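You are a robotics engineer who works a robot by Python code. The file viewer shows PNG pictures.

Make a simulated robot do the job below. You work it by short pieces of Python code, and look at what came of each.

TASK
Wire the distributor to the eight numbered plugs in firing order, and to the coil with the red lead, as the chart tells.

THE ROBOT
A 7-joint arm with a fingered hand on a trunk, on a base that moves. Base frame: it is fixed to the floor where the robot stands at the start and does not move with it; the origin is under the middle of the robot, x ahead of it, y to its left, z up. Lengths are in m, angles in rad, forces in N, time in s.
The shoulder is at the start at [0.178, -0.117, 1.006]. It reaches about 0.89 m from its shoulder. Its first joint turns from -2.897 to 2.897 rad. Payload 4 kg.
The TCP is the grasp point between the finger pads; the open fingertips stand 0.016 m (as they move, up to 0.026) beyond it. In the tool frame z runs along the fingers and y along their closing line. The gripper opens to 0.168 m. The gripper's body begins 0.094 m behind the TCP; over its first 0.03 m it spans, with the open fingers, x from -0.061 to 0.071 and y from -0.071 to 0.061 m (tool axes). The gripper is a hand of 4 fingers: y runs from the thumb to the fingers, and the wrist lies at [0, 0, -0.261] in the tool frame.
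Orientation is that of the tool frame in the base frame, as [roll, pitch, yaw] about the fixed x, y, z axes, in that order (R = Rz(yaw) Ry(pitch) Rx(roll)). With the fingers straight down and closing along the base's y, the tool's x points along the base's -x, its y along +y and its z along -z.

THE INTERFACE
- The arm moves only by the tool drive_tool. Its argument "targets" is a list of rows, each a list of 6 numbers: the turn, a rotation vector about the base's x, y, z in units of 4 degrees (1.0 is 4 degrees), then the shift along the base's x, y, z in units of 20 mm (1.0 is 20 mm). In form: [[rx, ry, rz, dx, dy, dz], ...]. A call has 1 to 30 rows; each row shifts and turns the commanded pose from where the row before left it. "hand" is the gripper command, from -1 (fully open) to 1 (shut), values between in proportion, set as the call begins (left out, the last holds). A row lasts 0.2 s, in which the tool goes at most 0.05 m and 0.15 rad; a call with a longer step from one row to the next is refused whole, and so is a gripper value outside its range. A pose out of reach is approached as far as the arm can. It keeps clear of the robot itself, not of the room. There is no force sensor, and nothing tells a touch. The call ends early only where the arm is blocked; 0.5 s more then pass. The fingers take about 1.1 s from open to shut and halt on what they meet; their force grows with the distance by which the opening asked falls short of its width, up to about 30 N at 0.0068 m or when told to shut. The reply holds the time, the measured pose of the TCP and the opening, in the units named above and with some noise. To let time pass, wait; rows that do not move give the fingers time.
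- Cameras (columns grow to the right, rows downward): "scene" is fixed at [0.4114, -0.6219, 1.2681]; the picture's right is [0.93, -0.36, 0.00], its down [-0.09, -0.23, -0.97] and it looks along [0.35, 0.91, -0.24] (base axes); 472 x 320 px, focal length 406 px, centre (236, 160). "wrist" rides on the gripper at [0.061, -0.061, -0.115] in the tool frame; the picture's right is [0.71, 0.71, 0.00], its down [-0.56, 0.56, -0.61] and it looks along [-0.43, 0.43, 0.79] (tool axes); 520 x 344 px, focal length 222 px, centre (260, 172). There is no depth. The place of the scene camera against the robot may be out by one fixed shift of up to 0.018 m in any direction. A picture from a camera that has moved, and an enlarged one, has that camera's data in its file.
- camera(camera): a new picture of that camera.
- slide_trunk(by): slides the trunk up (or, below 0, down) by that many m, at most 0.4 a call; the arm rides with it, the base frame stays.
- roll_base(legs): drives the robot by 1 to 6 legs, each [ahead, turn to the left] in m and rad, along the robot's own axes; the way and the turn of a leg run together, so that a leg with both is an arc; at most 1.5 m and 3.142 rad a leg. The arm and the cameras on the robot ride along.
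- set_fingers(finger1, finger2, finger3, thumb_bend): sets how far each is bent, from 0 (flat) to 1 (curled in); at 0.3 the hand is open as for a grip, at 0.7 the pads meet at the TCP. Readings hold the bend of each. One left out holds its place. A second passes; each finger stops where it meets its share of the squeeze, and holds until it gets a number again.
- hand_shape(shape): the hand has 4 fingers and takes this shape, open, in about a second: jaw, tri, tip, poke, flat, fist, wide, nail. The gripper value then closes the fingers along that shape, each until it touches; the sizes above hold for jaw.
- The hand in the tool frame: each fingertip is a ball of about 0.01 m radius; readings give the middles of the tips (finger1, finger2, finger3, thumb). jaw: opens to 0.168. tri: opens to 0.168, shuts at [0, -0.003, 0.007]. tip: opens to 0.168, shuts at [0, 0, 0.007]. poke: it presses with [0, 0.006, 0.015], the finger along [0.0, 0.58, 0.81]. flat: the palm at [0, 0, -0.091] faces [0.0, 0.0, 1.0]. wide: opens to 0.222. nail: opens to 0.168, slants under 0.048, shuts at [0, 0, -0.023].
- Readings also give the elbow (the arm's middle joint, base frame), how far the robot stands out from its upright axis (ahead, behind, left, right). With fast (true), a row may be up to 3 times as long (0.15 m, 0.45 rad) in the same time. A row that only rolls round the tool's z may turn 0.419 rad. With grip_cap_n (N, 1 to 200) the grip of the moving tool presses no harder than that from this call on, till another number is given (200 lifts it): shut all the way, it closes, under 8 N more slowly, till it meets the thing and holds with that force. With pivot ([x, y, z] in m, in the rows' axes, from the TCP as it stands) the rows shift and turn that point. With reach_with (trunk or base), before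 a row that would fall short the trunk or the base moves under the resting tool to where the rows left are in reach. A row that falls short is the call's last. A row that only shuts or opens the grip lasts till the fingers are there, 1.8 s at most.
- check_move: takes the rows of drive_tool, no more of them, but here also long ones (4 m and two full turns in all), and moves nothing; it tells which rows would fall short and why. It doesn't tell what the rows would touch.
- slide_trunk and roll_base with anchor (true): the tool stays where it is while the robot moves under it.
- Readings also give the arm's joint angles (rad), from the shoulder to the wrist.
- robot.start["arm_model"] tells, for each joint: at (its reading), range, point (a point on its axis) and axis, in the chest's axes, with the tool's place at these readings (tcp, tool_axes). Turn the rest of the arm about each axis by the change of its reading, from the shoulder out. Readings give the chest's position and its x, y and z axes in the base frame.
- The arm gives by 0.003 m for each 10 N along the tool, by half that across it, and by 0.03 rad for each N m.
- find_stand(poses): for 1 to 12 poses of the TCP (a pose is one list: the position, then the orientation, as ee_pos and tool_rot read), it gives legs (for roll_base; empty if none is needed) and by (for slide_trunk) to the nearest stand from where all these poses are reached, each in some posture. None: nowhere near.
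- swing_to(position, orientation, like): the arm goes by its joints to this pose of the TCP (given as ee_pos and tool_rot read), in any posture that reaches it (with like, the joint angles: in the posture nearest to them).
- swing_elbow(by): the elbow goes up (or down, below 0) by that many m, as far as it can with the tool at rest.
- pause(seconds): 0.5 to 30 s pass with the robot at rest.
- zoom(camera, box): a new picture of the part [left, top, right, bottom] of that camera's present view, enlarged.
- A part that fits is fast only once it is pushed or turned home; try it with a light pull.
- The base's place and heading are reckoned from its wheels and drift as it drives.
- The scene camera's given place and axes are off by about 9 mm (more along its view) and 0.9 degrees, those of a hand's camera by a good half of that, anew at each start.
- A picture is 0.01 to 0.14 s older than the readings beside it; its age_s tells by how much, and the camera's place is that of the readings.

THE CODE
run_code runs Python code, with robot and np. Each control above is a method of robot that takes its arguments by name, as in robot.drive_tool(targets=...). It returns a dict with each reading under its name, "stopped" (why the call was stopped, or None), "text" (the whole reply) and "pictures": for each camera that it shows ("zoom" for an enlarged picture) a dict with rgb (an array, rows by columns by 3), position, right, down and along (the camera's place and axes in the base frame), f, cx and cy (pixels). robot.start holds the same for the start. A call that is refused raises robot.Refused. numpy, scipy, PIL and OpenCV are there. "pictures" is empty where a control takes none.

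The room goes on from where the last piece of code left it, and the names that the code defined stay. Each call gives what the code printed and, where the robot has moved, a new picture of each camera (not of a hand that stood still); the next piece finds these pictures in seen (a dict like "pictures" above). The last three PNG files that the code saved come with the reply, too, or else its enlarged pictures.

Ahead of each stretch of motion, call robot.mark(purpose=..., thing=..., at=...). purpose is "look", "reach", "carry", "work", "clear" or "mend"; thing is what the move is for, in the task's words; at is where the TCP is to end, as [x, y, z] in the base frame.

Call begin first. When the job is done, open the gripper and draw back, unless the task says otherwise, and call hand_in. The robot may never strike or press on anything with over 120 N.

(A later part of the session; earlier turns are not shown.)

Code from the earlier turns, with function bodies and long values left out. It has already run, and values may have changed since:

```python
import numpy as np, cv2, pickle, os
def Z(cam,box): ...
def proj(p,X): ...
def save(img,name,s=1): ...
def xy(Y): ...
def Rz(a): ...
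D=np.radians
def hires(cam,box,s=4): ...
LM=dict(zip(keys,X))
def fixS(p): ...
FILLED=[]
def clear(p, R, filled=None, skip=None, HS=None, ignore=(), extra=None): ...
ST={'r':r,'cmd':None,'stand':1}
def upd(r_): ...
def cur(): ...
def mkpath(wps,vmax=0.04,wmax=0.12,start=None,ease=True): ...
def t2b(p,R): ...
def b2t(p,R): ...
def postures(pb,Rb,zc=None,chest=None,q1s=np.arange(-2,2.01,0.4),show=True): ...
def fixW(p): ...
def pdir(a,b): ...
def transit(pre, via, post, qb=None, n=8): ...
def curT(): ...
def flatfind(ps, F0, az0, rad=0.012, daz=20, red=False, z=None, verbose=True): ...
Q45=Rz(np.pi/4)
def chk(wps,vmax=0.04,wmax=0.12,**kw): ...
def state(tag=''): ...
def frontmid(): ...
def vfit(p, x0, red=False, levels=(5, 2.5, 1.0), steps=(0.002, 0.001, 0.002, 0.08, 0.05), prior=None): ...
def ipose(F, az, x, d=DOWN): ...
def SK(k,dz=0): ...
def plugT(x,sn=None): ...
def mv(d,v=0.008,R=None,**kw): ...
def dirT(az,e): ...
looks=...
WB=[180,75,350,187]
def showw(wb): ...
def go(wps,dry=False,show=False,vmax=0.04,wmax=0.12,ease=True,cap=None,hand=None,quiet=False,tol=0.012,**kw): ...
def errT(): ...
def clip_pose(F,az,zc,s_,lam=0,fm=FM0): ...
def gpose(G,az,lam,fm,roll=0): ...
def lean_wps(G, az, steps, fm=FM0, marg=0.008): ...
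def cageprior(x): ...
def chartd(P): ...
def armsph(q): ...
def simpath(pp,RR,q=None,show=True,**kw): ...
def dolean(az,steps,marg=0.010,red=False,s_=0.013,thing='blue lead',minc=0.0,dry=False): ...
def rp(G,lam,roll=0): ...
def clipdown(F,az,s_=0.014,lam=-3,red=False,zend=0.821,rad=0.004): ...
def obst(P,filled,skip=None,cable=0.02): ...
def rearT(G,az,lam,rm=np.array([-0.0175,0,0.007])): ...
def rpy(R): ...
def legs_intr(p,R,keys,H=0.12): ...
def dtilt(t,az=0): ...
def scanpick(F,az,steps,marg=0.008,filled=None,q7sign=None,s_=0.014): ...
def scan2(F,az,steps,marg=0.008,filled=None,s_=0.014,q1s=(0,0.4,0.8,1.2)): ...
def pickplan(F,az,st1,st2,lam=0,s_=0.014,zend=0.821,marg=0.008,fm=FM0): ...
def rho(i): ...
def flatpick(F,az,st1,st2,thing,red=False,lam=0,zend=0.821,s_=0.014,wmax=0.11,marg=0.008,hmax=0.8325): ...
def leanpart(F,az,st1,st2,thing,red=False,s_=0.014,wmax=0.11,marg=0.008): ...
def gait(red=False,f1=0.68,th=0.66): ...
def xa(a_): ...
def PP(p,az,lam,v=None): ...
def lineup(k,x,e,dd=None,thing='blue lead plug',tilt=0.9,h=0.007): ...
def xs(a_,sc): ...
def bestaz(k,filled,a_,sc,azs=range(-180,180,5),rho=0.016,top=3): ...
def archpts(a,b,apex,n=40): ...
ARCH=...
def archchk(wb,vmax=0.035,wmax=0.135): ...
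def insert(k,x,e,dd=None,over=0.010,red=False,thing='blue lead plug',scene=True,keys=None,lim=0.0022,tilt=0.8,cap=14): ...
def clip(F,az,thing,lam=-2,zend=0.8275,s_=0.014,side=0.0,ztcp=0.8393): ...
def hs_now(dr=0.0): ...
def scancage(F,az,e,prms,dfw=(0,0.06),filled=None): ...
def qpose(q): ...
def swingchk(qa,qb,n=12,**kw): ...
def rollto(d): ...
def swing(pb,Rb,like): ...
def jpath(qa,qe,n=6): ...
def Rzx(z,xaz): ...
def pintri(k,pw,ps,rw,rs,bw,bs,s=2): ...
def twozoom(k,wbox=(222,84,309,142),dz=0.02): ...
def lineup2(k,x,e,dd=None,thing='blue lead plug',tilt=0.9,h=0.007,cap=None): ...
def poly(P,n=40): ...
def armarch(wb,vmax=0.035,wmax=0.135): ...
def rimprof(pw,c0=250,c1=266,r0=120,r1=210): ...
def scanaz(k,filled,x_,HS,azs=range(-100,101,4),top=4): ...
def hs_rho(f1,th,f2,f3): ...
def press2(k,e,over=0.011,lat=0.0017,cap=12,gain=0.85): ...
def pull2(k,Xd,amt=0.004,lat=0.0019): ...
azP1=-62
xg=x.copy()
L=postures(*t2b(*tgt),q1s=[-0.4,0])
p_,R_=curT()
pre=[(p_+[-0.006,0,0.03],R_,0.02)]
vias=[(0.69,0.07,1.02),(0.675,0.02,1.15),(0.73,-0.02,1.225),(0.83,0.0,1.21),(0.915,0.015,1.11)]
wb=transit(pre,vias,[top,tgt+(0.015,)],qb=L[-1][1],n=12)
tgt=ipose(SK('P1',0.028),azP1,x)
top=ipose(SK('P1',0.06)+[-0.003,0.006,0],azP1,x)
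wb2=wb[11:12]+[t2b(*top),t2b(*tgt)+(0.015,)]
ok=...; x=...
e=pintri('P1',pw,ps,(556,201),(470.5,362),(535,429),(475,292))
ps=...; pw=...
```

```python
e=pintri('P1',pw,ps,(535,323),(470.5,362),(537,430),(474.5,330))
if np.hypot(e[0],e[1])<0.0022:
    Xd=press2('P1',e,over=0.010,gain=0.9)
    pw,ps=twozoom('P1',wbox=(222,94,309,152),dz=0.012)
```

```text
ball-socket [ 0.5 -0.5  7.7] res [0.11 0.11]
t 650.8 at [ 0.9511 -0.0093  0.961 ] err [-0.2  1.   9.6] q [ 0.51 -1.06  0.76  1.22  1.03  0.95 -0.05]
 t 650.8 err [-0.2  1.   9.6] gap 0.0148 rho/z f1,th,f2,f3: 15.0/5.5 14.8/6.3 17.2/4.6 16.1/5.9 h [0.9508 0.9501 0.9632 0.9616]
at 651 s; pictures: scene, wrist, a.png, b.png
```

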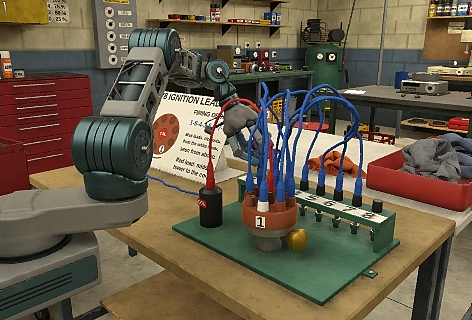

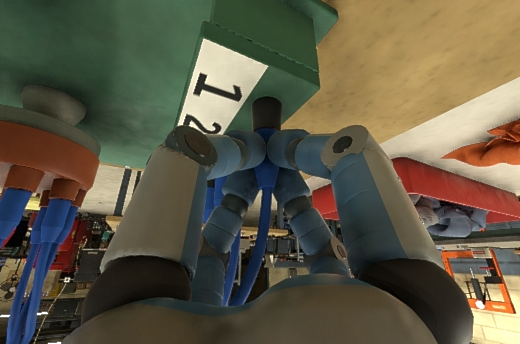

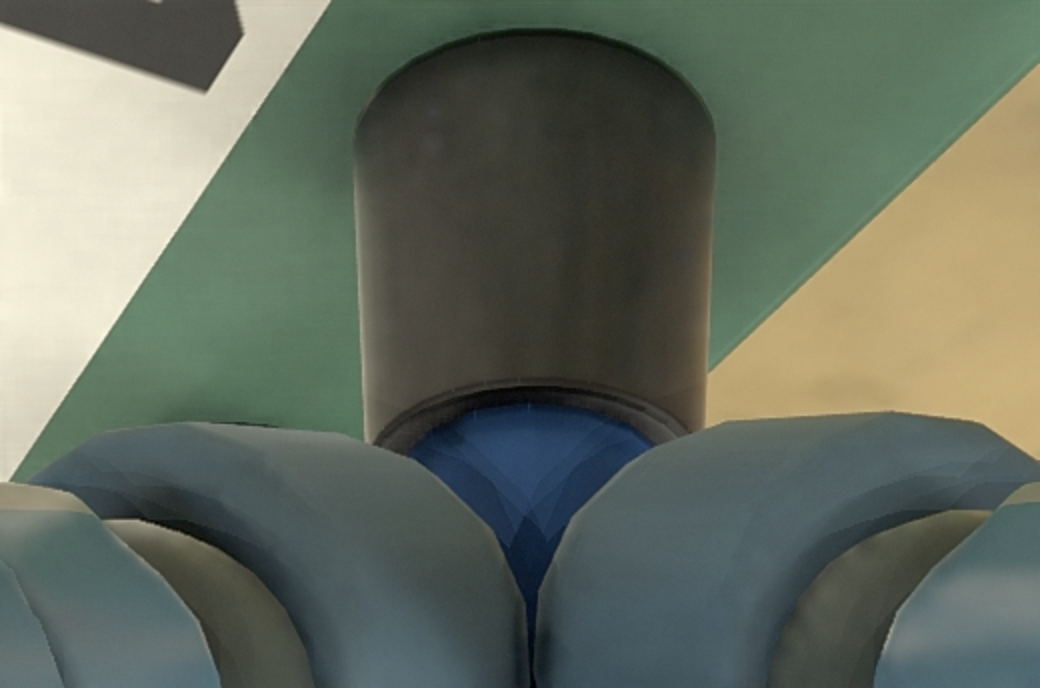

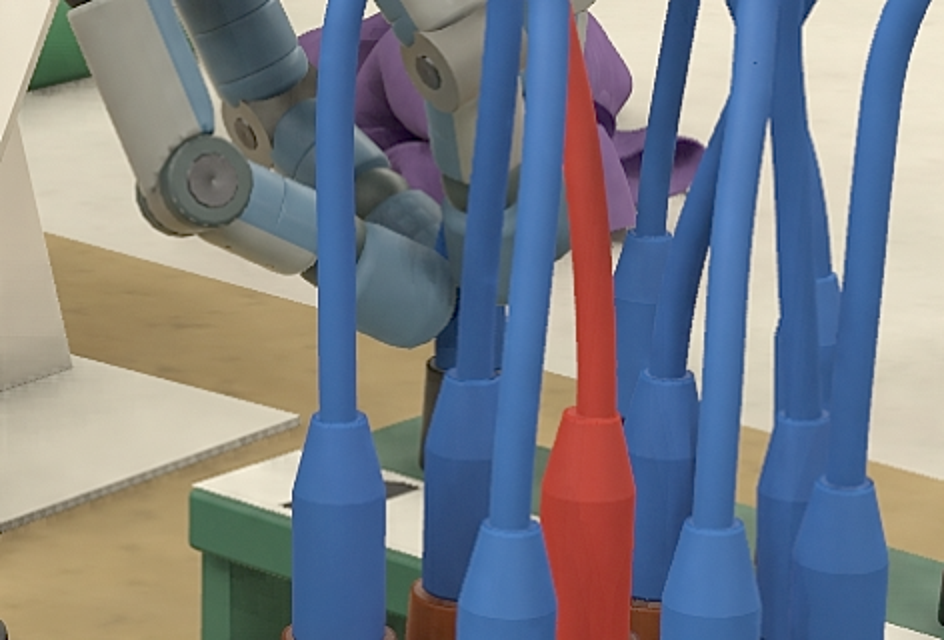

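```python
rimprof(pw,r0=140,r1=230)
pull2('P1',Xd,0.0038)
pw,ps=twozoom('P1',wbox=(222,94,309,152),dz=0.012);rimprof(pw,r0=140,r1=230)
```

```text
boot edge row 205 grey [27 27 27 27 27 27 27 27 26 27 26 24 19 19 23 27 12  2  3  4  5  5  4  3  4  9 13 15 18 21]
t 651.7 at [ 0.9515 -0.0097  0.9626] err [ 1.2 -1.1 -2.2] q [ 0.49 -1.04  0.75  1.22  1.04  0.96 -0.08]
 t 651.7 err [ 1.2 -1.1 -2.2] gap 0.0133 rho/z f1,th,f2,f3: 15.0/5.5 14.8/6.3 16.0/6.5 16.1/5.9 h [0.9523 0.9519 0.9623 0.9633]
boot edge row 195 grey [27 27 27 26 26 26 26 26 26 25 25 21 19 22 26 22  5  2  3  5  6  5  5  5  6  8 10 13 16 21]
at 652 s; pictures: scene, wrist, a.png, b.png
```

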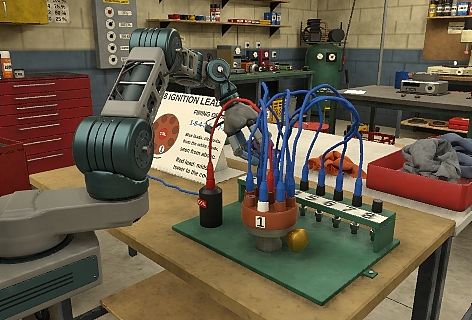

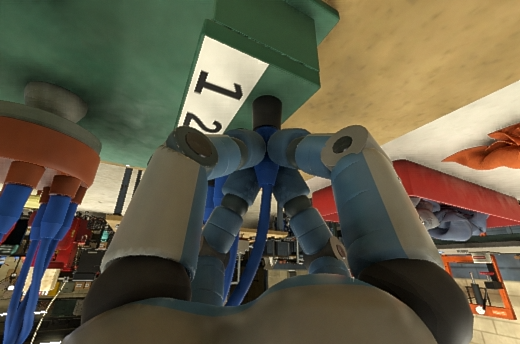

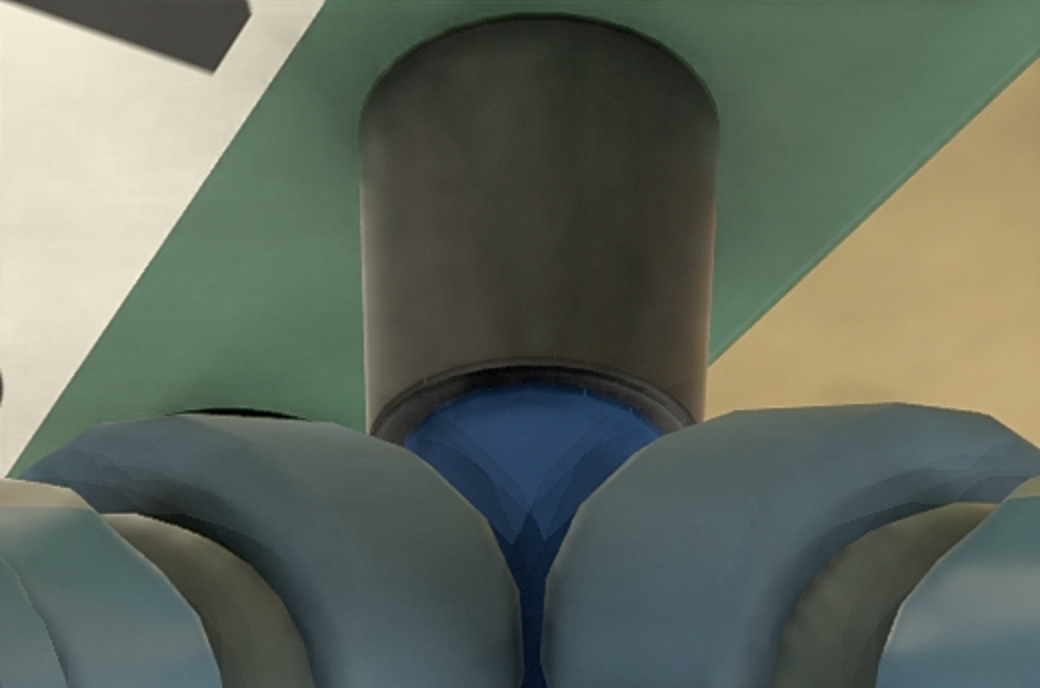

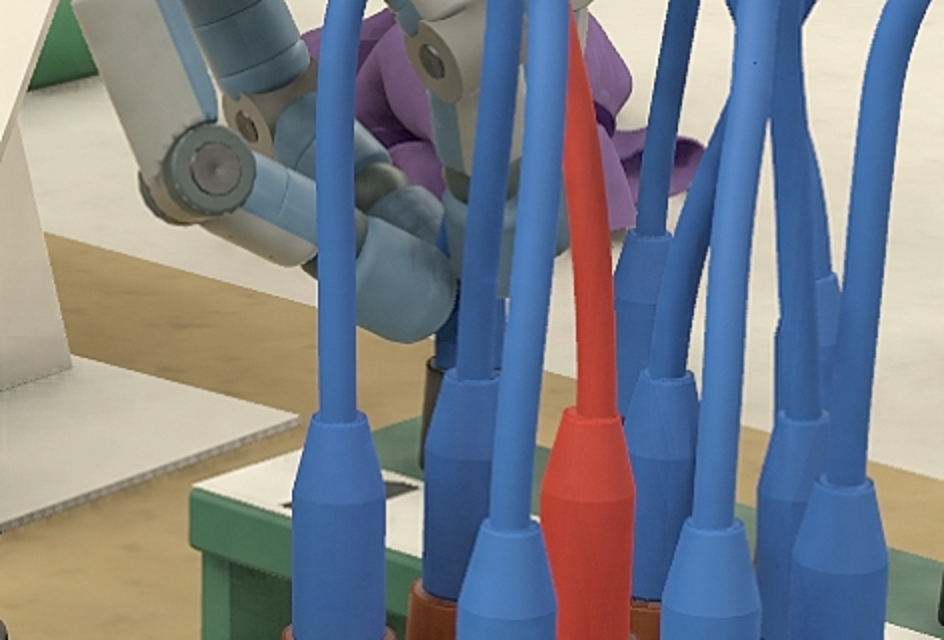

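```python
p_,R_=curT();end=p_+Xd*0.06+[-0.02,0,0.05]
robot.mark(purpose='clear',thing='blue lead plug on spark plug 1',at=[float(v) for v in t2b(end,R_)[0]])
go([t2b(p_+[0,0,-0.003],R_)+(0.006,)],tol=0.02)
upd(robot.drive_tool(targets=[[0,0,0,0,0,0]],hand=0.62,grip_cap_n=14));state()
pw,ps=twozoom('P1',wbox=(222,94,309,152),dz=0.012);rimprof(pw,r0=140,r1=230)
p_,R_=curT()
wb=[t2b(p_+[0,0,0.014]+Xd*0.003,R_)+(0.008,),t2b(p_+[0,0,0.026]+Xd*0.018,R_)+(0.012,),t2b(end,R_)+(0.02,)]
if chk(wb) and ST['chart']>0.05: go(wb);state()
FILLED.append('P1')
save(hires('scene',(90,60,390,260),4)['rgb'],'b.png')
```

```text
t 652.2 at [ 0.9513 -0.0094  0.9624] err [ 1.  -0.8  0.6] q [ 0.49 -1.05  0.75  1.22  1.03  0.96 -0.07]
 t 653.3 err [1.1 1.  0. ] gap 0.0312 rho/z f1,th,f2,f3: 25.6/7.2 24.9/7.0 25.1/6.4 25.8/7.4 h [0.9461 0.947  0.9651 0.9649]
boot edge row 200 grey [26 26 26 25 25 25 25 25 24 24 21 15 16 19 21  9  7  6 10 12 13 12 12 12 10 11 12 15 17 22]
n 8 ikerr 0.0002 worst (0.0094, 'P1', 'th', 0) chart (0.139, 'f1', 5) table 0.116 q [ 0.37 -1.08  0.6   1.3   1.25  1.04 -0.16]
every row is in reach
t 655.4 at [0.9011 0.0445 1.0154] err [-0.6  0.4  0.6] q [ 0.35 -1.06  0.59  1.31  1.25  1.03 -0.16]
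 t 655.4 err [-0.6  0.4  0.6] gap 0.0314 rho/z f1,th,f2,f3: 26.1/7.7 24.9/7.0 25.1/6.4 25.8/7.4 h [0.9991 1.0006 1.0188 1.0185]
at 655 s; pictures: scene, wrist, a.png, b.png
```

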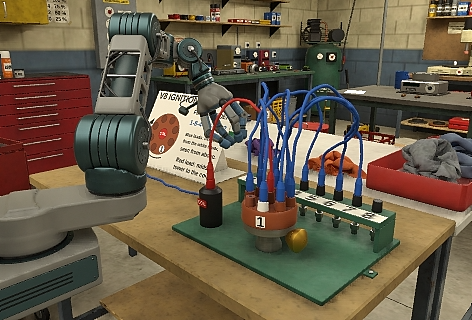

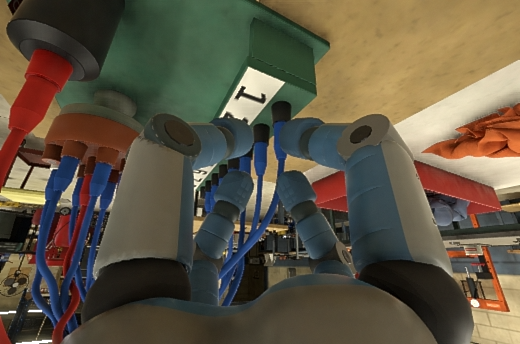

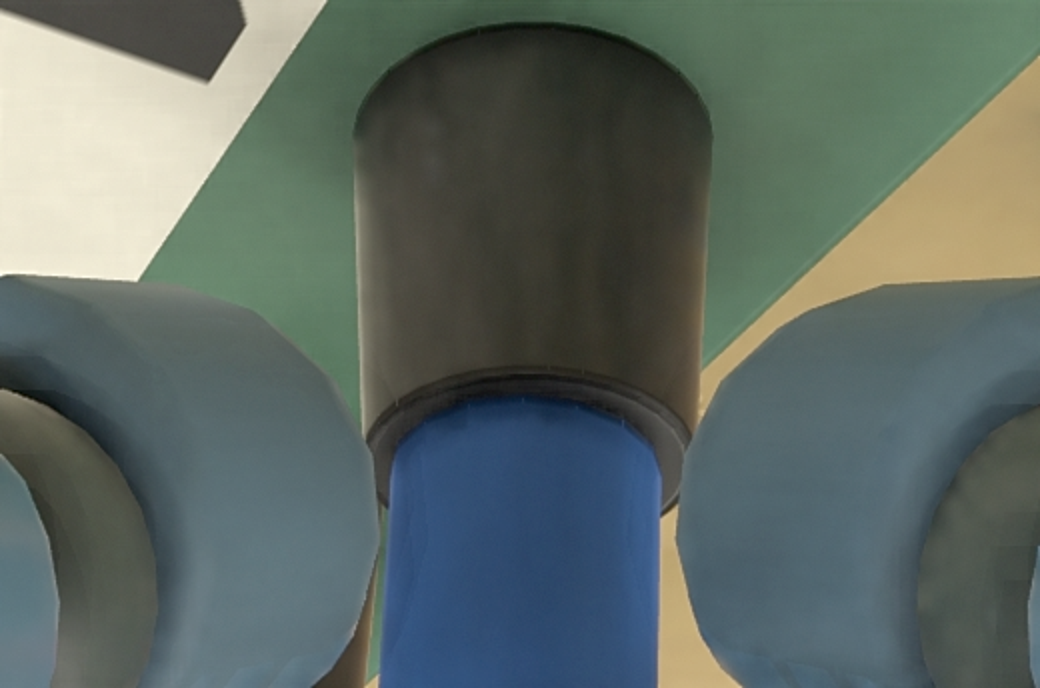

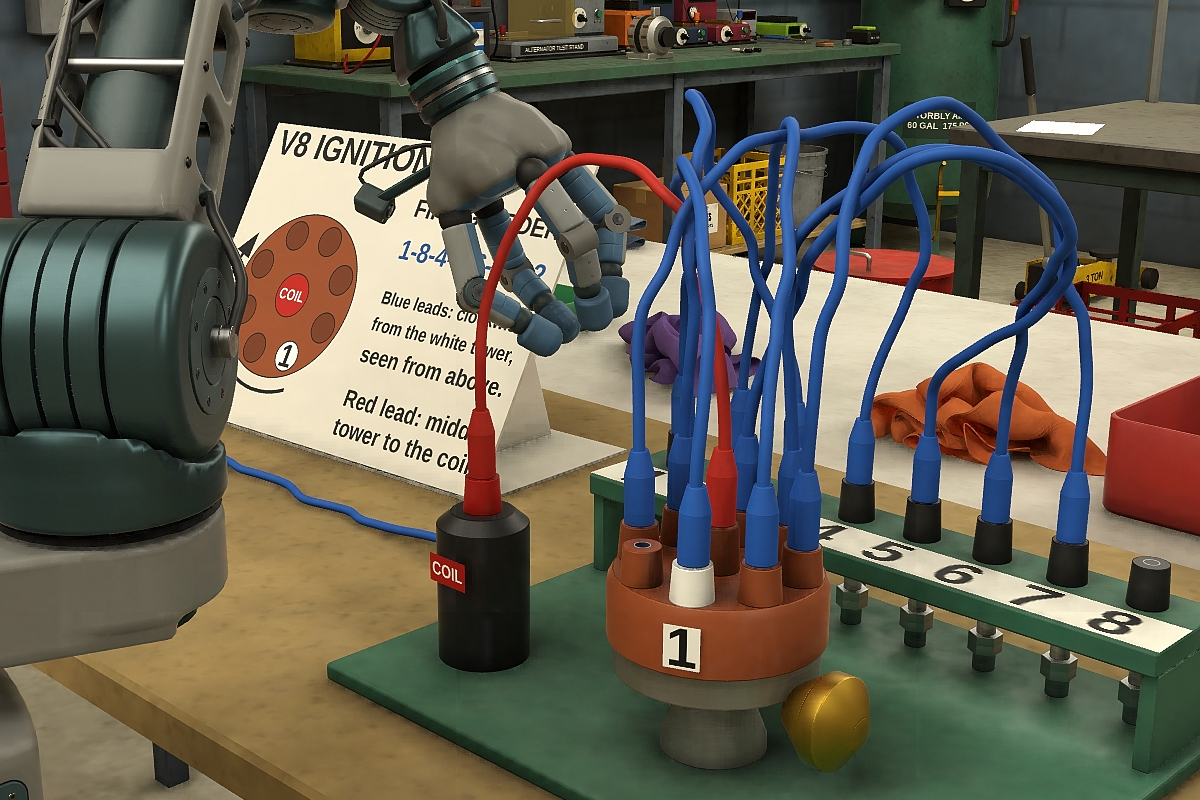

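```python
p=fixS(hires('scene',(90,60,290,220),5));im=p['rgb'].copy()
Rc_=Rz(D(2.6));o_=np.array([0.937,0.205,0.822])
for Q in ([[0,0,0],[0.158,0,0.265],[0.158,0.44,0.265],[0,0.44,0],[0,0,0]],[[0,0,0],[0.197,0,0],[0.197,0.44,0]]):
    P=proj(p,xy(np.array(Q)@Rc_.T+o_));cv2.polylines(im,[np.int32(P)],False,(0,255,0),1)
save(im,'a.png')
F6=np.array([0.865,0.105,0.8297]);az6=D(-85)
hv=clip_pose(F6,az6,0.858,0.016,-2);hv2=clip_pose(F6+[-0.008,0.0,0],az6,0.895,0.016,-2)
L=postures(*t2b(*hv),q1s=[-0.4,0,0.4,0.8])
for du,yw in ((0,0),(0.01,6),(0.02,10),(0.03,14)):
    s1=((1,0,0,0,0),(12,0,0,-du*0.1,yw*0.1),(26,0,0,-du*0.3,yw*0.35),(42,0,0,-du*0.6,yw*0.65));s2=((52,0,0,-du*0.8,yw*0.85),(62,0,0,-du,yw))
    A,B,C_=pickplan(F6,az6,s1,s2,lam=-3,s_=0.016,zend=0.8275)
    sv=ST['cmd'];ST['cmd']=t2b(*hv);rows,pp,RR=mkpath(A+B+C_,0.04,0.11);ST['cmd']=sv
    print(du,yw);simpath(pp,RR,q=L[2][1],show=False)
```

```text
[-0.4   0.26  0.49  1.86 -0.05  0.79 -2.26] margin 0.71
[ 0.   -0.31  0.49  1.85 -0.05  0.79 -2.09] margin 0.72
[ 0.4  -0.85  0.61  1.65 -0.05  0.87 -1.95] margin 0.92
[ 0.8  -1.32  0.82  1.28 -0.06  1.03 -1.87] margin 0.98
0 0
n 15 ikerr 0.0287 worst (0.032, 'rail', 'cam', 4) chart (0.031, 'f3', 15) table -0.004 q [-0.86  0.18  1.24  1.22  1.46  0.73 -2.82]
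0.01 6
n 16 ikerr 0.0023 worst (0.0324, 'rail', 'cam', 4) chart (0.046, 'f3', 16) table -0.003 q [-0.83  0.1   1.25  1.22  1.46  0.71 -2.84]
0.02 10
n 16 ikerr 0.0002 worst (0.0324, 'rail', 'cam', 4) chart (0.052, 'f3', 4) table -0.003 q [-0.38 -0.58  1.2   1.36  1.46  0.82 -2.71]
0.03 14
n 16 ikerr 0.0002 worst (0.0323, 'rail', 'cam', 4) chart (0.052, 'f3', 4) table -0.003 q [-0.27 -0.76  1.14  1.48  1.38  0.82 -2.6 ]
at 655 s; pictures: a.png
```

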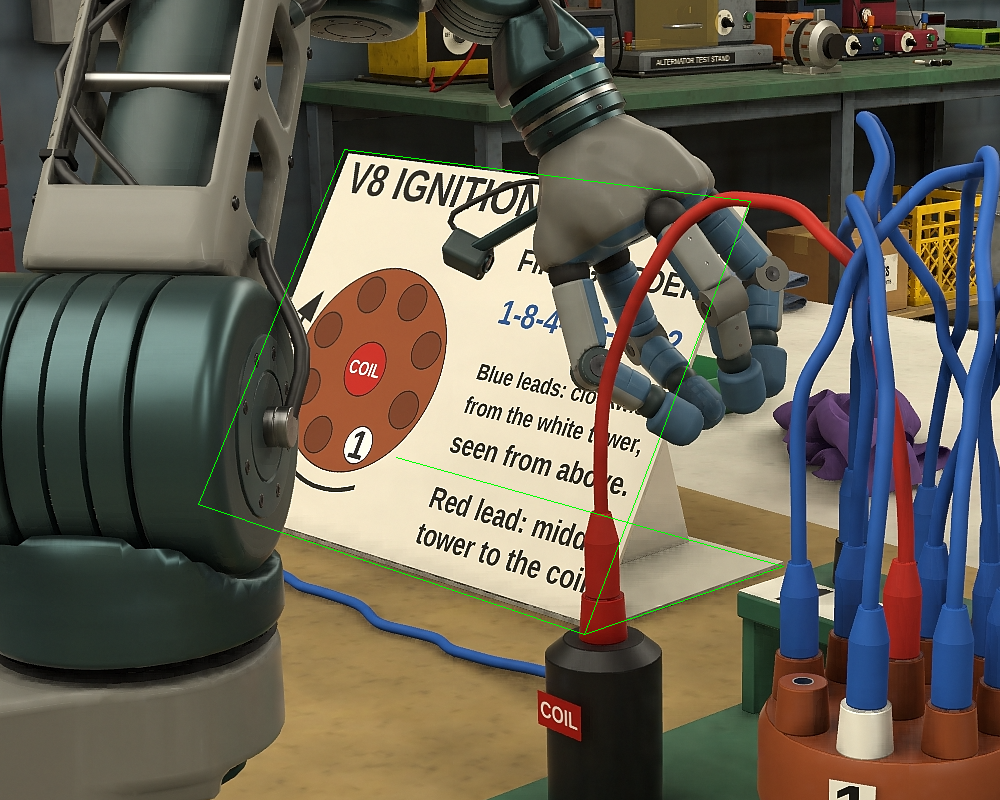

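```python
ARCH['T0']=poly([(0.717,-0.227,1.0),(0.73,-0.215,1.09),(0.78,-0.165,1.155),(0.86,-0.09,1.16),(0.93,-0.03,1.08),(0.951,-0.012,0.98)])
hv=clip_pose(F6,az6,0.858,0.017,-2);hv2=clip_pose(F6+[-0.004,-0.002,0],az6,0.895,0.017,-2)
wb=transit([],[(0.868,0.095,1.01),(0.855,0.125,0.96)],[hv2,hv+(0.015,)],n=8,qb=L[2][1]);ok=chk(wb,wmax=0.14);archchk(wb);armarch(wb);showw(wb)
cl=[clear(*b2t(*w_[:2]),ignore=('table',))[0] for w_ in wb];print(cl)
if ok and ST['chart']>0.04 and min(cl)>0.015:
    robot.mark(purpose='reach',thing='blue lead for plug 8',at=[float(v) for v in t2b(*clip_pose(F6,az6,0.8275,0.017,-2))[0]])
    go(wb,hand=0.70,cap=14,wmax=0.14);state()
    pw_,ps_=looks(F6);F6,az6,im,sc_=flatfind([pw_],F6,az6,rad=0.014,daz=18);save(im,'a.png',1.2)
```

```text
n 24 ikerr 0.0003 worst (0.048, 'plugP1', 'f2', 0) chart (0.066, 'f3', 24) table 0.027 q [ 0.59 -1.08  0.7   1.49 -0.05  0.94 -1.9 ]
every row is in reach
{'red': (0.079, 'cam', 17), 'T4': (0.202, 'f3', 0), 'T5': (0.222, 'f3', 0), 'T6': (0.266, 'f3', 0), 'T3': (0.129, 'f3', 0), 'T2': (0.175, 'f3', 0), 'T7': (0.086, 'f3', 0), 'T0': (0.042, 'f2', 0)}
arm {'red': (0.081, 9, 25), 'T4': (0.219, 9, 25), 'T5': (0.236, 8, 25), 'T6': (0.249, 3, 25), 'T3': (0.164, 12, 22), 'T2': (0.169, 4, 25), 'T7': (0.141, 15, 25), 'T0': (0.097, 16, 25)}
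[0.887 0.065 1.014] z [ 0.23 -0.38 -0.89] Xaz 143
[0.874 0.084 1.012] z [ 0.23 -0.32 -0.92] Xaz 165
[0.866 0.099 1.008] z [ 0.22 -0.25 -0.94] Xaz -175
[0.859 0.112 0.992] z [ 0.19 -0.2  -0.96] Xaz -155
[0.855 0.122 0.968] z [ 0.14 -0.15 -0.98] Xaz -136
[0.856 0.128 0.947] z [ 0.1  -0.1  -0.99] Xaz -118
[0.857 0.133 0.926] z [ 0.05 -0.04 -1.  ] Xaz -101
[0.858 0.137 0.903] z [-0.    0.03 -1.  ] Xaz -85
[0.862 0.139 0.866] z [-0.    0.03 -1.  ] Xaz -85
[0.073, 0.0871, 0.1015, 0.1004, 0.0896, 0.0788, 0.0715, 0.0673, 0.06]
t 660.5 at [0.8637 0.1395 0.8674] err [1.6 0.9 1.8] q [ 0.55 -1.03  0.68  1.52 -0.05  0.92 -1.91]
 t 660.5 err [1.6 0.9 1.8] gap 0.0246 rho/z f1,th,f2,f3: 21.9/6.0 22.4/7.0 22.7/7.1 21.9/6.2 h [0.8608 0.8599 0.8609 0.8618]
plug at 0.8692 0.1023 az -83.4 score 0.45
at 661 s; pictures: scene, wrist, a.png
```

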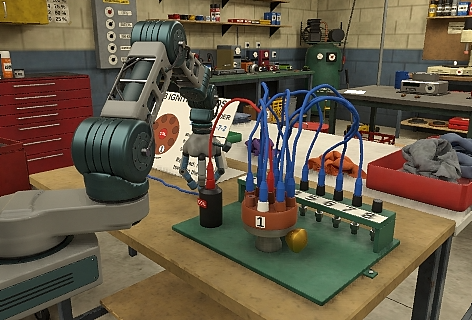

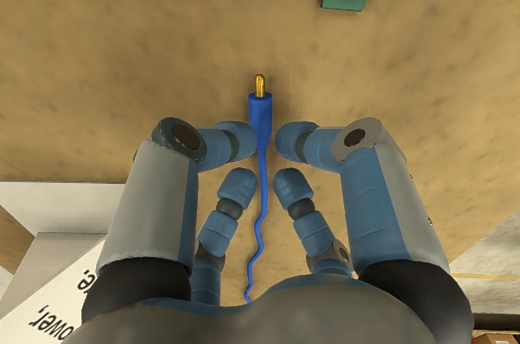

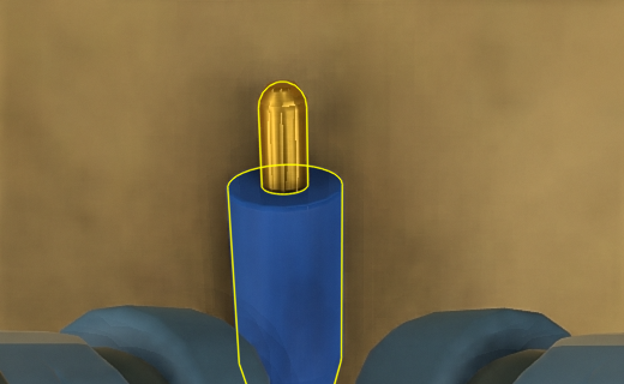

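```python
o=errT();o[2]=0
ok=clip(F6+0.5*o,az6,'blue lead for plug 8',lam=-3,zend=0.8272,s_=0.017);print(ok)
w=fixW(Z('wrist',WB));x,im=vfit(w,np.r_[frontmid()+0.017*pdir(D(0),0),D(0),0],levels=(3,1.2));save(im,'a.png',1.5)
du,yw=0.022,10
s1=((1,0,0,0,0),(12,0,0,-du*0.1,yw*0.1),(26,0,0,-du*0.3,yw*0.35),(42,0,0,-du*0.6,yw*0.65));s2=((52,0,0,-du*0.8,yw*0.85),(62,0,0,-du,yw))
fm=frontmid();p_,R_=curT();G=p_+R_@Q45.T@fm;wl=lean_wps(G,az6,s1+s2,fm,0.008);print(chk(wl,wmax=0.11))
```

```text
t 662.1 at [0.8683 0.135  0.8399] err [3.9 1.3 6.4] q [ 0.56 -1.03  0.74  1.53 -0.07  0.84 -1.94]
down t 662.1 err [3.9 1.3 6.4] gap 0.026 rho/z f1,th,f2,f3: 21.9/6.0 23.0/7.2 22.7/7.1 21.9/6.2 h [0.8329 0.8321 0.8334 0.8347]
t 662.8 at [0.8684 0.1351 0.8397] err [3.9 1.4 9.3] q [ 0.56 -1.03  0.74  1.53 -0.06  0.84 -1.95]
more t 662.8 err [3.9 1.4 9.3] gap 0.0258 rho/z f1,th,f2,f3: 21.9/6.0 23.0/7.2 22.7/7.1 21.9/6.2 h [0.8327 0.8319 0.8332 0.8345]
t 663.2 at [0.8685 0.1351 0.8396] err [ 4.   1.3 11.8] q [ 0.56 -1.03  0.74  1.53 -0.06  0.84 -1.95]
more t 663.2 err [ 4.   1.3 11.8] gap 0.0254 rho/z f1,th,f2,f3: 21.9/6.0 23.0/7.2 22.7/7.1 21.9/6.2 h [0.8326 0.8319 0.8331 0.8344]
True
F [ 0.0314 -0.0016  0.0095] a 0.4 b -0.6 | s16 up3.4 r17.4 | s15 up2.2 r15.0 | s48 up2.1 r17.1 | s47 up3.0 r14.9 score 0.43
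n 12 ikerr 0.0002 worst (0.0225, 'rail', 'cam', 0) chart (0.049, 'f3', 0) table -0.012 q [-0.3  -0.68  1.2   1.36  1.46  0.82 -2.71]
every row is in reach
True
at 663 s; pictures: scene, wrist, a.png
```

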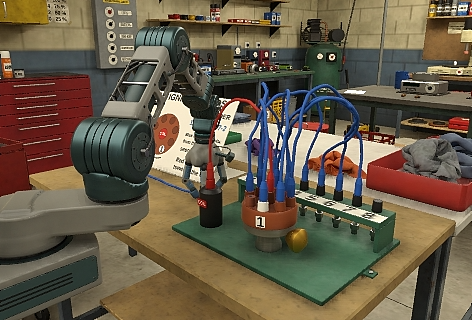

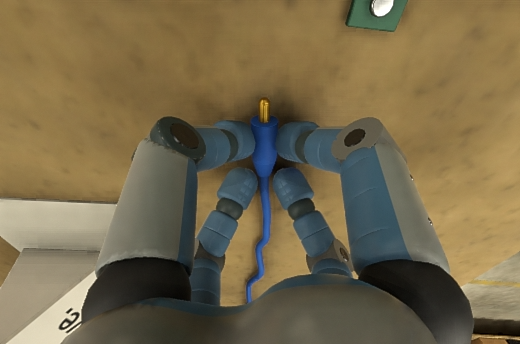

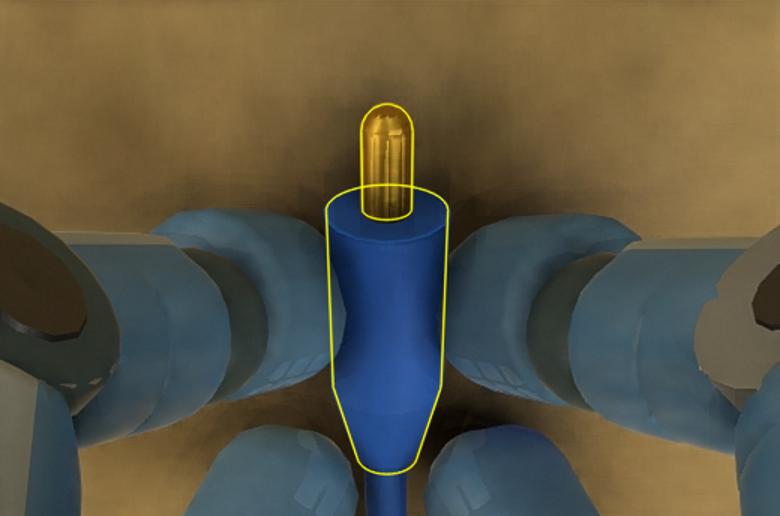

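```python
o=errT()-[0.0016,0.0009,0];o[2]=0
G=p_+R_@Q45.T@fm+o;wl=lean_wps(G,az6,s1+s2,fm,0.0093);B,C_=wl[:4],wl[4:]
if chk(wl,wmax=0.11) and ST['chart']>0.03:
    robot.mark(purpose='carry',thing='blue lead for plug 8',at=[float(v) for v in C_[-1][0]])
    go(B,wmax=0.11);state('lean')
    w=fixW(Z('wrist',WB));a0=D(30);x,im=vfit(w,np.r_[frontmid()+0.016*pdir(a0,0),a0,0],levels=(3,1.2));save(im,'a.png',1.5)
```

```text
n 12 ikerr 0.0002 worst (0.0225, 'rail', 'cam', 0) chart (0.049, 'f3', 0) table -0.012 q [-0.32 -0.66  1.2   1.36  1.46  0.82 -2.72]
every row is in reach
t 665.5 at [0.8529 0.1333 0.8583] err [ 1.1 -1.2  0.7] q [-0.03 -0.87  0.96  1.44  1.12  0.96 -2.55]
lean t 665.5 err [ 1.1 -1.2  0.7] gap 0.0253 rho/z f1,th,f2,f3: 23.6/6.9 21.5/6.0 22.7/7.1 21.9/6.2 h [0.8641 0.8639 0.8421 0.8435]
F [ 0.0081 -0.0017  0.0429] a 21.8 b 9.8 | s2 up36.0 r41.4 | s10 up36.3 r38.8 | s32 up23.9 r33.8 | s37 up25.1 r26.6 score 0.33
at 666 s; pictures: scene, wrist, a.png
```

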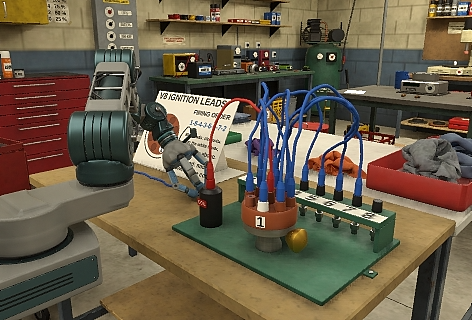

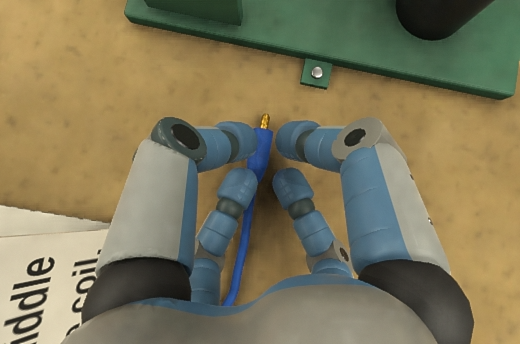

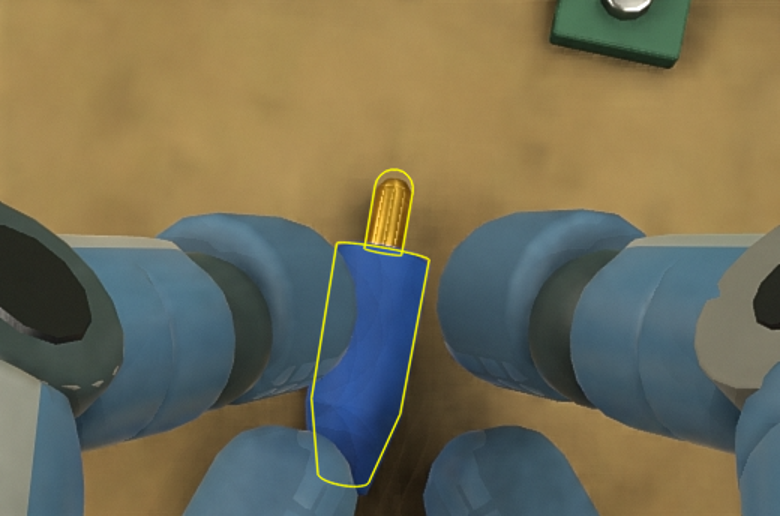

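```python
pw_,ps_=looks(np.array([0.858,0.105,0.83]));F6,az6,im,sc_=flatfind([pw_],np.array([0.858,0.105,0.83]),D(-86),rad=0.018,daz=18);save(im,'a.png',1.2)
for du,yw in ((0,0),(0.008,6),(0.012,9)):
    s1=((1,0,0,0,0),(12,0,0,0,0),(26,0,0,0,0),(40,0,0,0,0));s2=((52,0,0,-du*0.5,yw*0.55),(62,0,0,-du,yw))
    A,B,C_=pickplan(F6,az6,s1,s2,lam=-3,s_=0.016,zend=0.8275)
    hv=clip_pose(F6,az6,0.856,0.016,-2)
    rows,pp,RR=mkpath([t2b(*hv)]+A+B+C_,0.04,0.11);print(du,yw);simpath(pp,RR,show=False)
```

```text
plug at 0.8625 0.1010 az -87.7 score 0.38
0 0
n 22 ikerr 0.0383 worst (0.0342, 'rail', 'cam', 11) chart (0.031, 'f3', 22) table -0.004 q [-0.96  0.34  1.24  1.2   1.46  0.72 -2.84]
0.008 6
n 23 ikerr 0.0116 worst (0.0352, 'rail', 'cam', 11) chart (0.038, 'f3', 19) table -0.003 q [-0.93  0.25  1.25  1.19  1.46  0.7  -2.86]
0.012 9
n 23 ikerr 0.0003 worst (0.035, 'rail', 'cam', 11) chart (0.039, 'f3', 19) table -0.003 q [-0.7  -0.09  1.22  1.28  1.46  0.75 -2.79]
at 666 s; pictures: a.png
```

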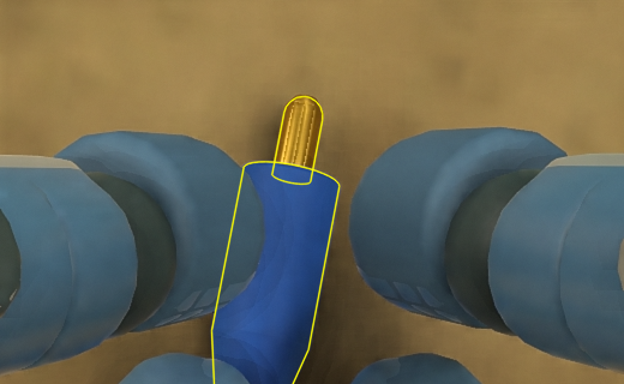

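```python
hv=clip_pose(F6,az6,0.853,0.016,-2);p_,R_=curT()
mid=gpose(np.array([F6[0]-0.003,F6[1]+0.016,0.862]),az6+D(3),18,frontmid())
wb=[t2b(*mid)+(0.015,),t2b(*hv)+(0.015,)]
if chk(wb,wmax=0.13) and ST['chart']>0.03:
    robot.mark(purpose='mend',thing='blue lead for plug 8, slipped',at=[float(v) for v in wb[-1][0]])
    go(wb,hand=0.706,cap=14,wmax=0.13);state()
    pw_,ps_=looks(F6);F6,az6,im,sc_=flatfind([pw_],F6,az6,rad=0.008,daz=12);save(im,'a.png',1.2)
    p_,R_=b2t(*cur());fm=frontmid();print('front mid',np.round(p_+R_@Q45.T@fm,4),'fm',fm)
```

```text
n 8 ikerr 0.0 worst (0.0531, 'rail', 'th', 8) chart (0.055, 'f3', 0) table 0.010 q [ 0.58 -1.06  0.69  1.52 -0.05  0.91 -1.86]
every row is in reach
t 667.4 at [0.8616 0.1339 0.8612] err [0.5 0.2 0.6] q [ 0.59 -1.09  0.7   1.51 -0.04  0.92 -1.87]
 t 667.4 err [0.5 0.2 0.6] gap 0.0253 rho/z f1,th,f2,f3: 23.6/6.9 21.5/6.0 22.7/7.1 21.9/6.2 h [0.8538 0.8548 0.8546 0.8554]
plug at 0.8614 0.1004 az -87.4 score 0.40
front mid [0.8615 0.1184 0.8543] fm [0.0157 0.0008 0.0065]
at 667 s; pictures: scene, wrist, a.png
```

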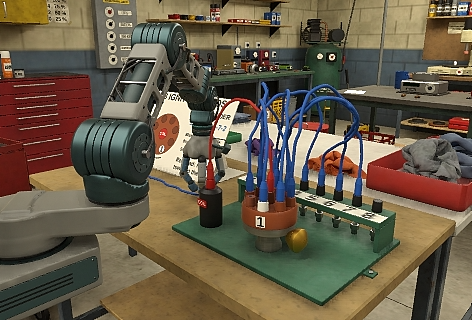

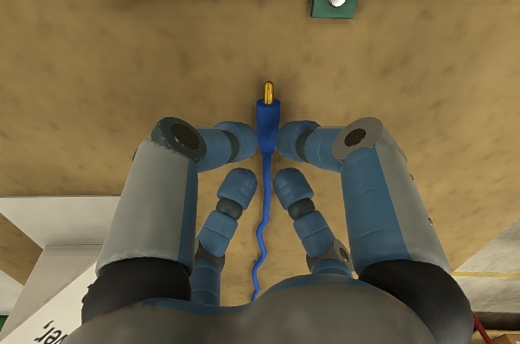

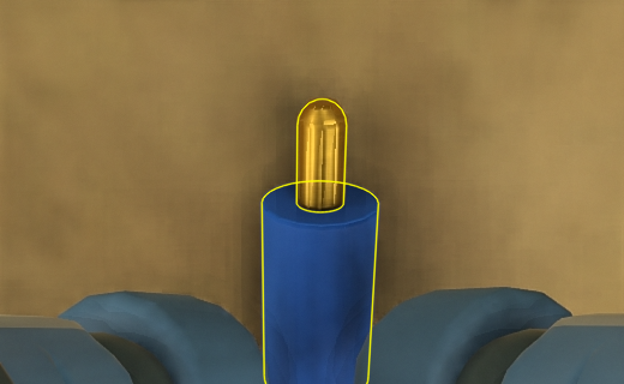

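```python
fmT=np.array([0.0156,-0.0002,0.0065])
def relplug(F,az):
    p_,R_=b2t(*cur());Rv=R_@Q45.T;g=Rv.T@(np.array(F)-p_);d_=Rv.T@dirT(az,0);t=(fmT[0]-g[0])/d_[0];q=g+t*d_;print('plug at the tips: s %.1f y %.1f below %.1f, yaw %.1f'%(-t*1000,q[1]*1000,(q[2]-fmT[2])*1000,np.degrees(np.arctan2(d_[1],d_[0]))));return q
o=errT();o[2]=0
A=clip_pose(F6,az6,0.8405,0.016,-3,fmT)
robot.mark(purpose='reach',thing='blue lead for plug 8',at=[float(v) for v in t2b(*clip_pose(F6,az6,0.829,0.016,-3,fmT))[0]])
go([t2b(A[0]-o,A[1])+(0.008,)]);state()
pw_,ps_=looks(F6);F6,az6,im,sc_=flatfind([pw_],F6,az6,rad=0.006,daz=6);q=relplug(F6,az6)
save(fixW(Z('wrist',WB))['rgb'],'a.png',1.5)
```

```text
t 668.3 at [0.8597 0.1322 0.8473] err [ 0.5  0.7 -0.5] q [ 0.65 -1.13  0.73  1.49 -0.08  0.89 -1.85]
 t 668.3 err [ 0.5  0.7 -0.5] gap 0.0253 rho/z f1,th,f2,f3: 23.6/6.9 21.5/6.0 22.7/7.1 21.9/6.2 h [0.8395 0.8405 0.8411 0.842 ]
plug at 0.8608 0.1009 az -87.4 score 0.31
plug at the tips: s 16.6 y 0.3 below 10.3, yaw 0.0
at 668 s; pictures: scene, wrist, a.png
```

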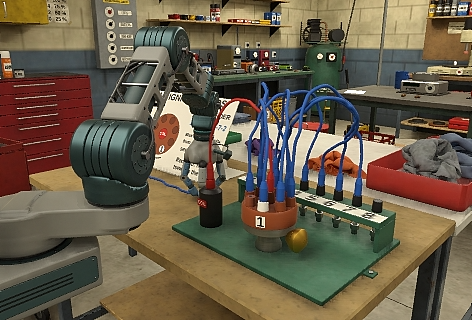

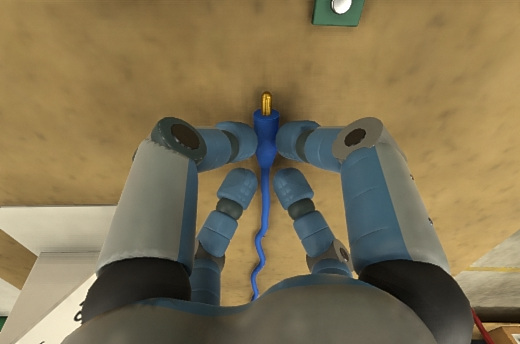

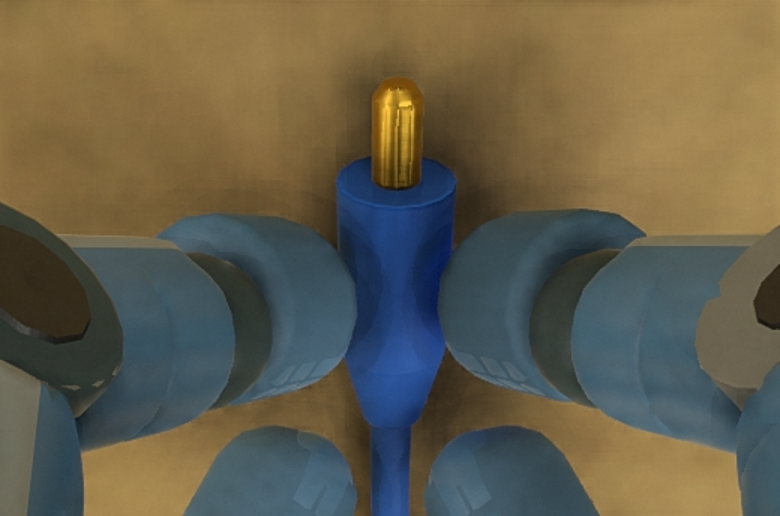

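```python
mv([0,0,-0.0125],v=0.005,tol=0.02);state('down')
w=fixW(Z('wrist',WB));x,im=vfit(w,np.r_[fmT+0.016*pdir(D(0),0),D(0),0],levels=(3,1.2));save(im,'a.png',1.5)
du,yw=0.016,11
s1=((1,0,0,0,0),(12,0,0,0,0),(26,0,0,0,0),(40,0,0,0,0));s2=((52,0,0,-du*0.55,yw*0.6),(62,0,0,-du,yw))
p_,R_=curT();o=errT()-[0.0005,0.0007,0];o[2]=0;G=p_+R_@Q45.T@fmT+o;wl=lean_wps(G,az6,s1+s2,fmT,0.009);print(chk(wl,wmax=0.11))
```

```text
t 669.4 at [0.8607 0.1316 0.8379] err [1.4 0.2 2.6] q [ 0.65 -1.13  0.76  1.5  -0.07  0.87 -1.86]
down t 669.4 err [1.4 0.2 2.6] gap 0.0256 rho/z f1,th,f2,f3: 23.6/6.9 22.1/6.7 22.7/7.1 21.9/6.2 h [0.8301 0.8304 0.8316 0.8326]
F [0.0315 0.     0.0091] a -0.4 b -0.1 | s15 up2.3 r17.1 | s15 up2.5 r15.4 | s48 up2.3 r16.0 | s47 up3.2 r16.1 score 0.43
n 12 ikerr 0.0002 worst (0.0346, 'rail', 'cam', 0) chart (0.041, 'f3', 8) table -0.004 q [-0.43 -0.49  1.2   1.36  1.46  0.81 -2.72]
every row is in reach
True
at 669 s; pictures: scene, wrist, a.png
```

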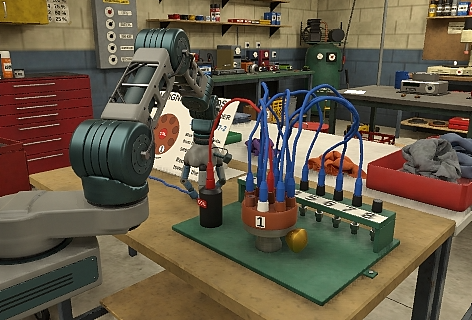

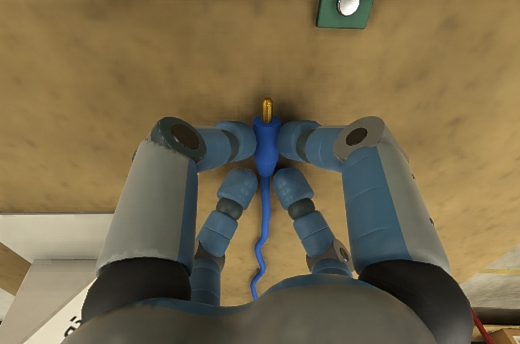

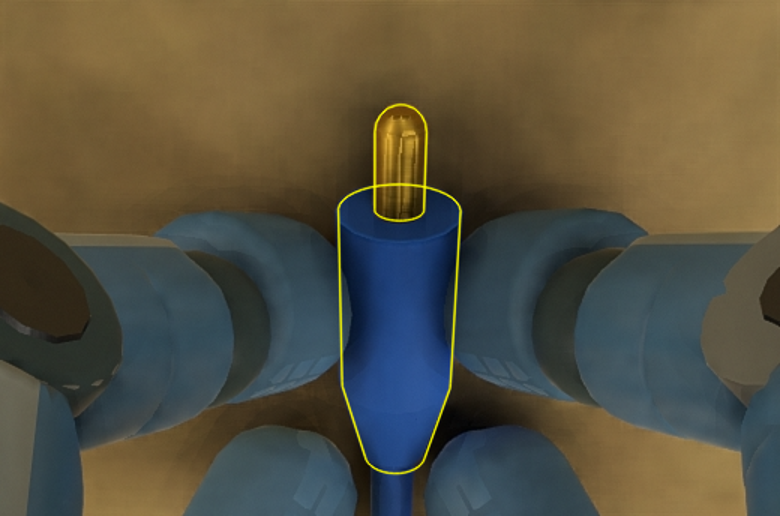

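```python
B,C_=wl[:4],wl[4:]
robot.mark(purpose='carry',thing='blue lead for plug 8',at=[float(v) for v in C_[-1][0]])
go(B,wmax=0.11);state('lean')
w=fixW(Z('wrist',WB));a0=D(30);x,im=vfit(w,np.r_[fmT+0.016*pdir(a0,0),a0,0],levels=(3,1.2));save(im,'a.png',1.5)
if x[2]<0.022:
    upd(robot.set_fingers(finger2=0.674,finger3=0.674));state('catch')
    if chk(C_,wmax=0.11) and ST['chart']>0.03:
        go(C_,wmax=0.11);state('lean2')
    w=fixW(Z('wrist',WB));a0=D(48);x,im=vfit(w,np.r_[frontmid()+0.016*pdir(a0,0),a0,0],levels=(3,1.2));save(im,'b.png',1.5)
```

```text
t 671.6 at [0.8609 0.132  0.8561] err [ 0.7  0.2 -0.9] q [-0.13 -0.67  1.03  1.27  1.2   1.05 -2.61]
lean t 671.6 err [ 0.7  0.2 -0.9] gap 0.0249 rho/z f1,th,f2,f3: 22.3/6.5 22.1/6.7 22.7/7.1 21.9/6.2 h [0.8612 0.8613 0.8402 0.8416]
F [0.0296 0.0002 0.0159] a 18.7 b 1.7 | s16 up4.5 r16.6 | s16 up4.4 r15.5 | s46 up-6.3 r18.2 | s46 up-5.2 r15.4 score 0.44
catch t 675.0 err [ 0.4 -0.1 -0.8] gap 0.0166 rho/z f1,th,f2,f3: 21.6/7.4 22.1/6.7 17.1/7.9 16.9/8.8 h [0.8604 0.8614 0.8422 0.842 ]
n 5 ikerr 0.0001 worst (0.0763, 'board', 'f1', 0) chart (0.04, 'f3', 0) table 0.010 q [-0.43 -0.49  1.19  1.36  1.46  0.81 -2.72]
every row is in reach
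t 676.8 at [0.8427 0.1298 0.8617] err [ 0.9  1.4 -0.2] q [-0.52 -0.37  1.18  1.4   1.42  0.78 -2.69]
lean2 t 676.8 err [ 0.9  1.4 -0.2] gap 0.0142 rho/z f1,th,f2,f3: 20.3/6.1 20.9/5.7 15.7/5.6 16.6/7.6 h [0.8714 0.872  0.8492 0.8474]
F [0.0224 0.0022 0.0221] a 45.9 b 8.8 | s15 up5.2 r15.7 | s20 up5.8 r15.5 | s34 up-12.5 r18.9 | s36 up-14.5 r16.8 score 0.35
at 677 s; pictures: scene, wrist, a.png, b.png
```

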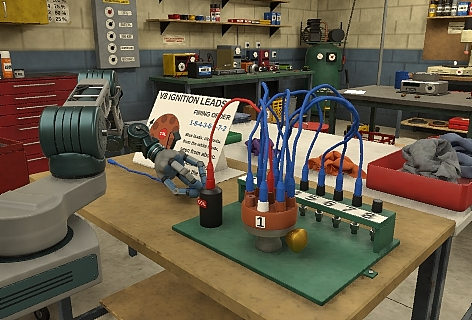

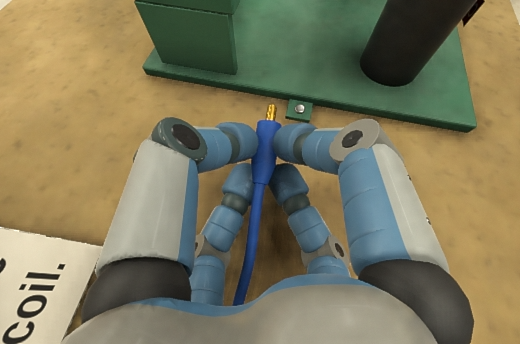

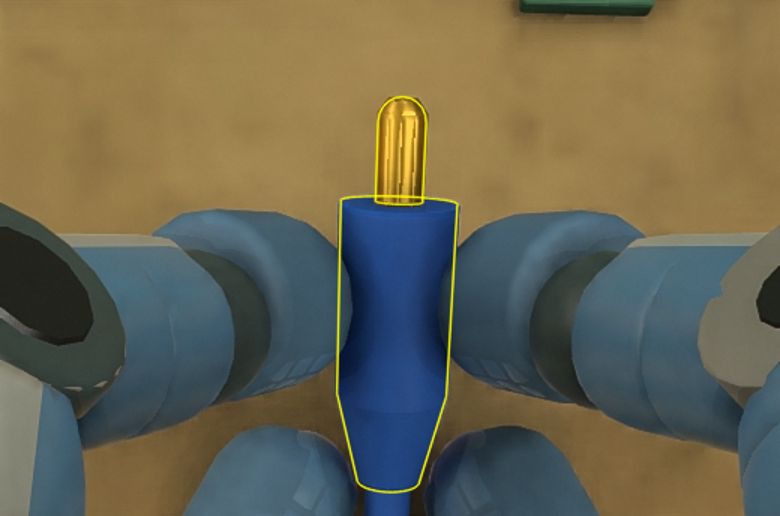

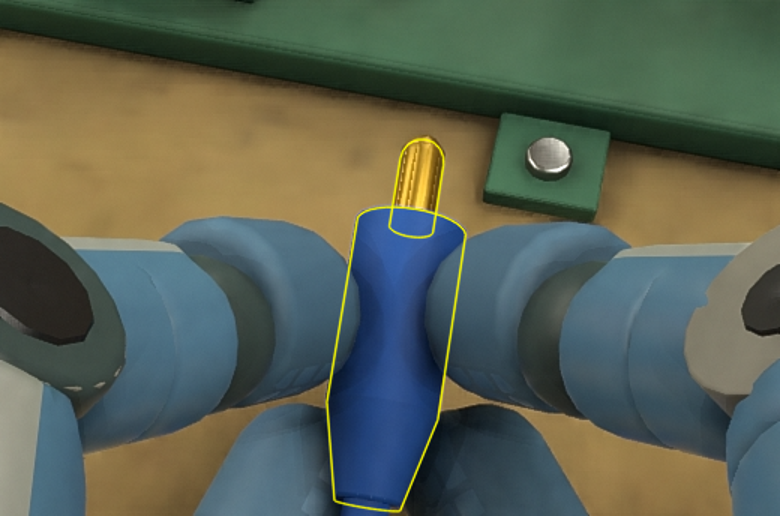

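```python
upd(robot.drive_tool(targets=[[0,0,0,0,0,0]],hand=1,grip_cap_n=7));state()
w=fixW(Z('wrist',WB));x,im=vfit(w,np.array([0.018,0.001,0.026,D(52),D(4)]),prior=cageprior);save(im,'a.png',1.5)
HSn=hs_now();print(scanaz('T1',FILLED,x,HSn))
```

```text
t 677.7 err [ 0.9  1.5 -0.3] gap 0.0182 rho/z f1,th,f2,f3: 19.2/6.1 20.1/6.5 11.3/6.3 14.3/6.4 h [0.8711 0.8709 0.8517 0.85  ]
F [0.0219 0.0014 0.0247] a 51.6 b 8.6 | s17 up5.3 r15.5 | s21 up5.0 r13.8 | s32 up-11.8 r16.6 | s35 up-13.3 r15.0 score 0.30
8:-1.0(plugT2,f2) -52:-3.1(plugT2,f1) 96:-3.3(plugT7,th) 72:-6.6(plugT0,th)
at 678 s; pictures: scene, wrist, a.png
```

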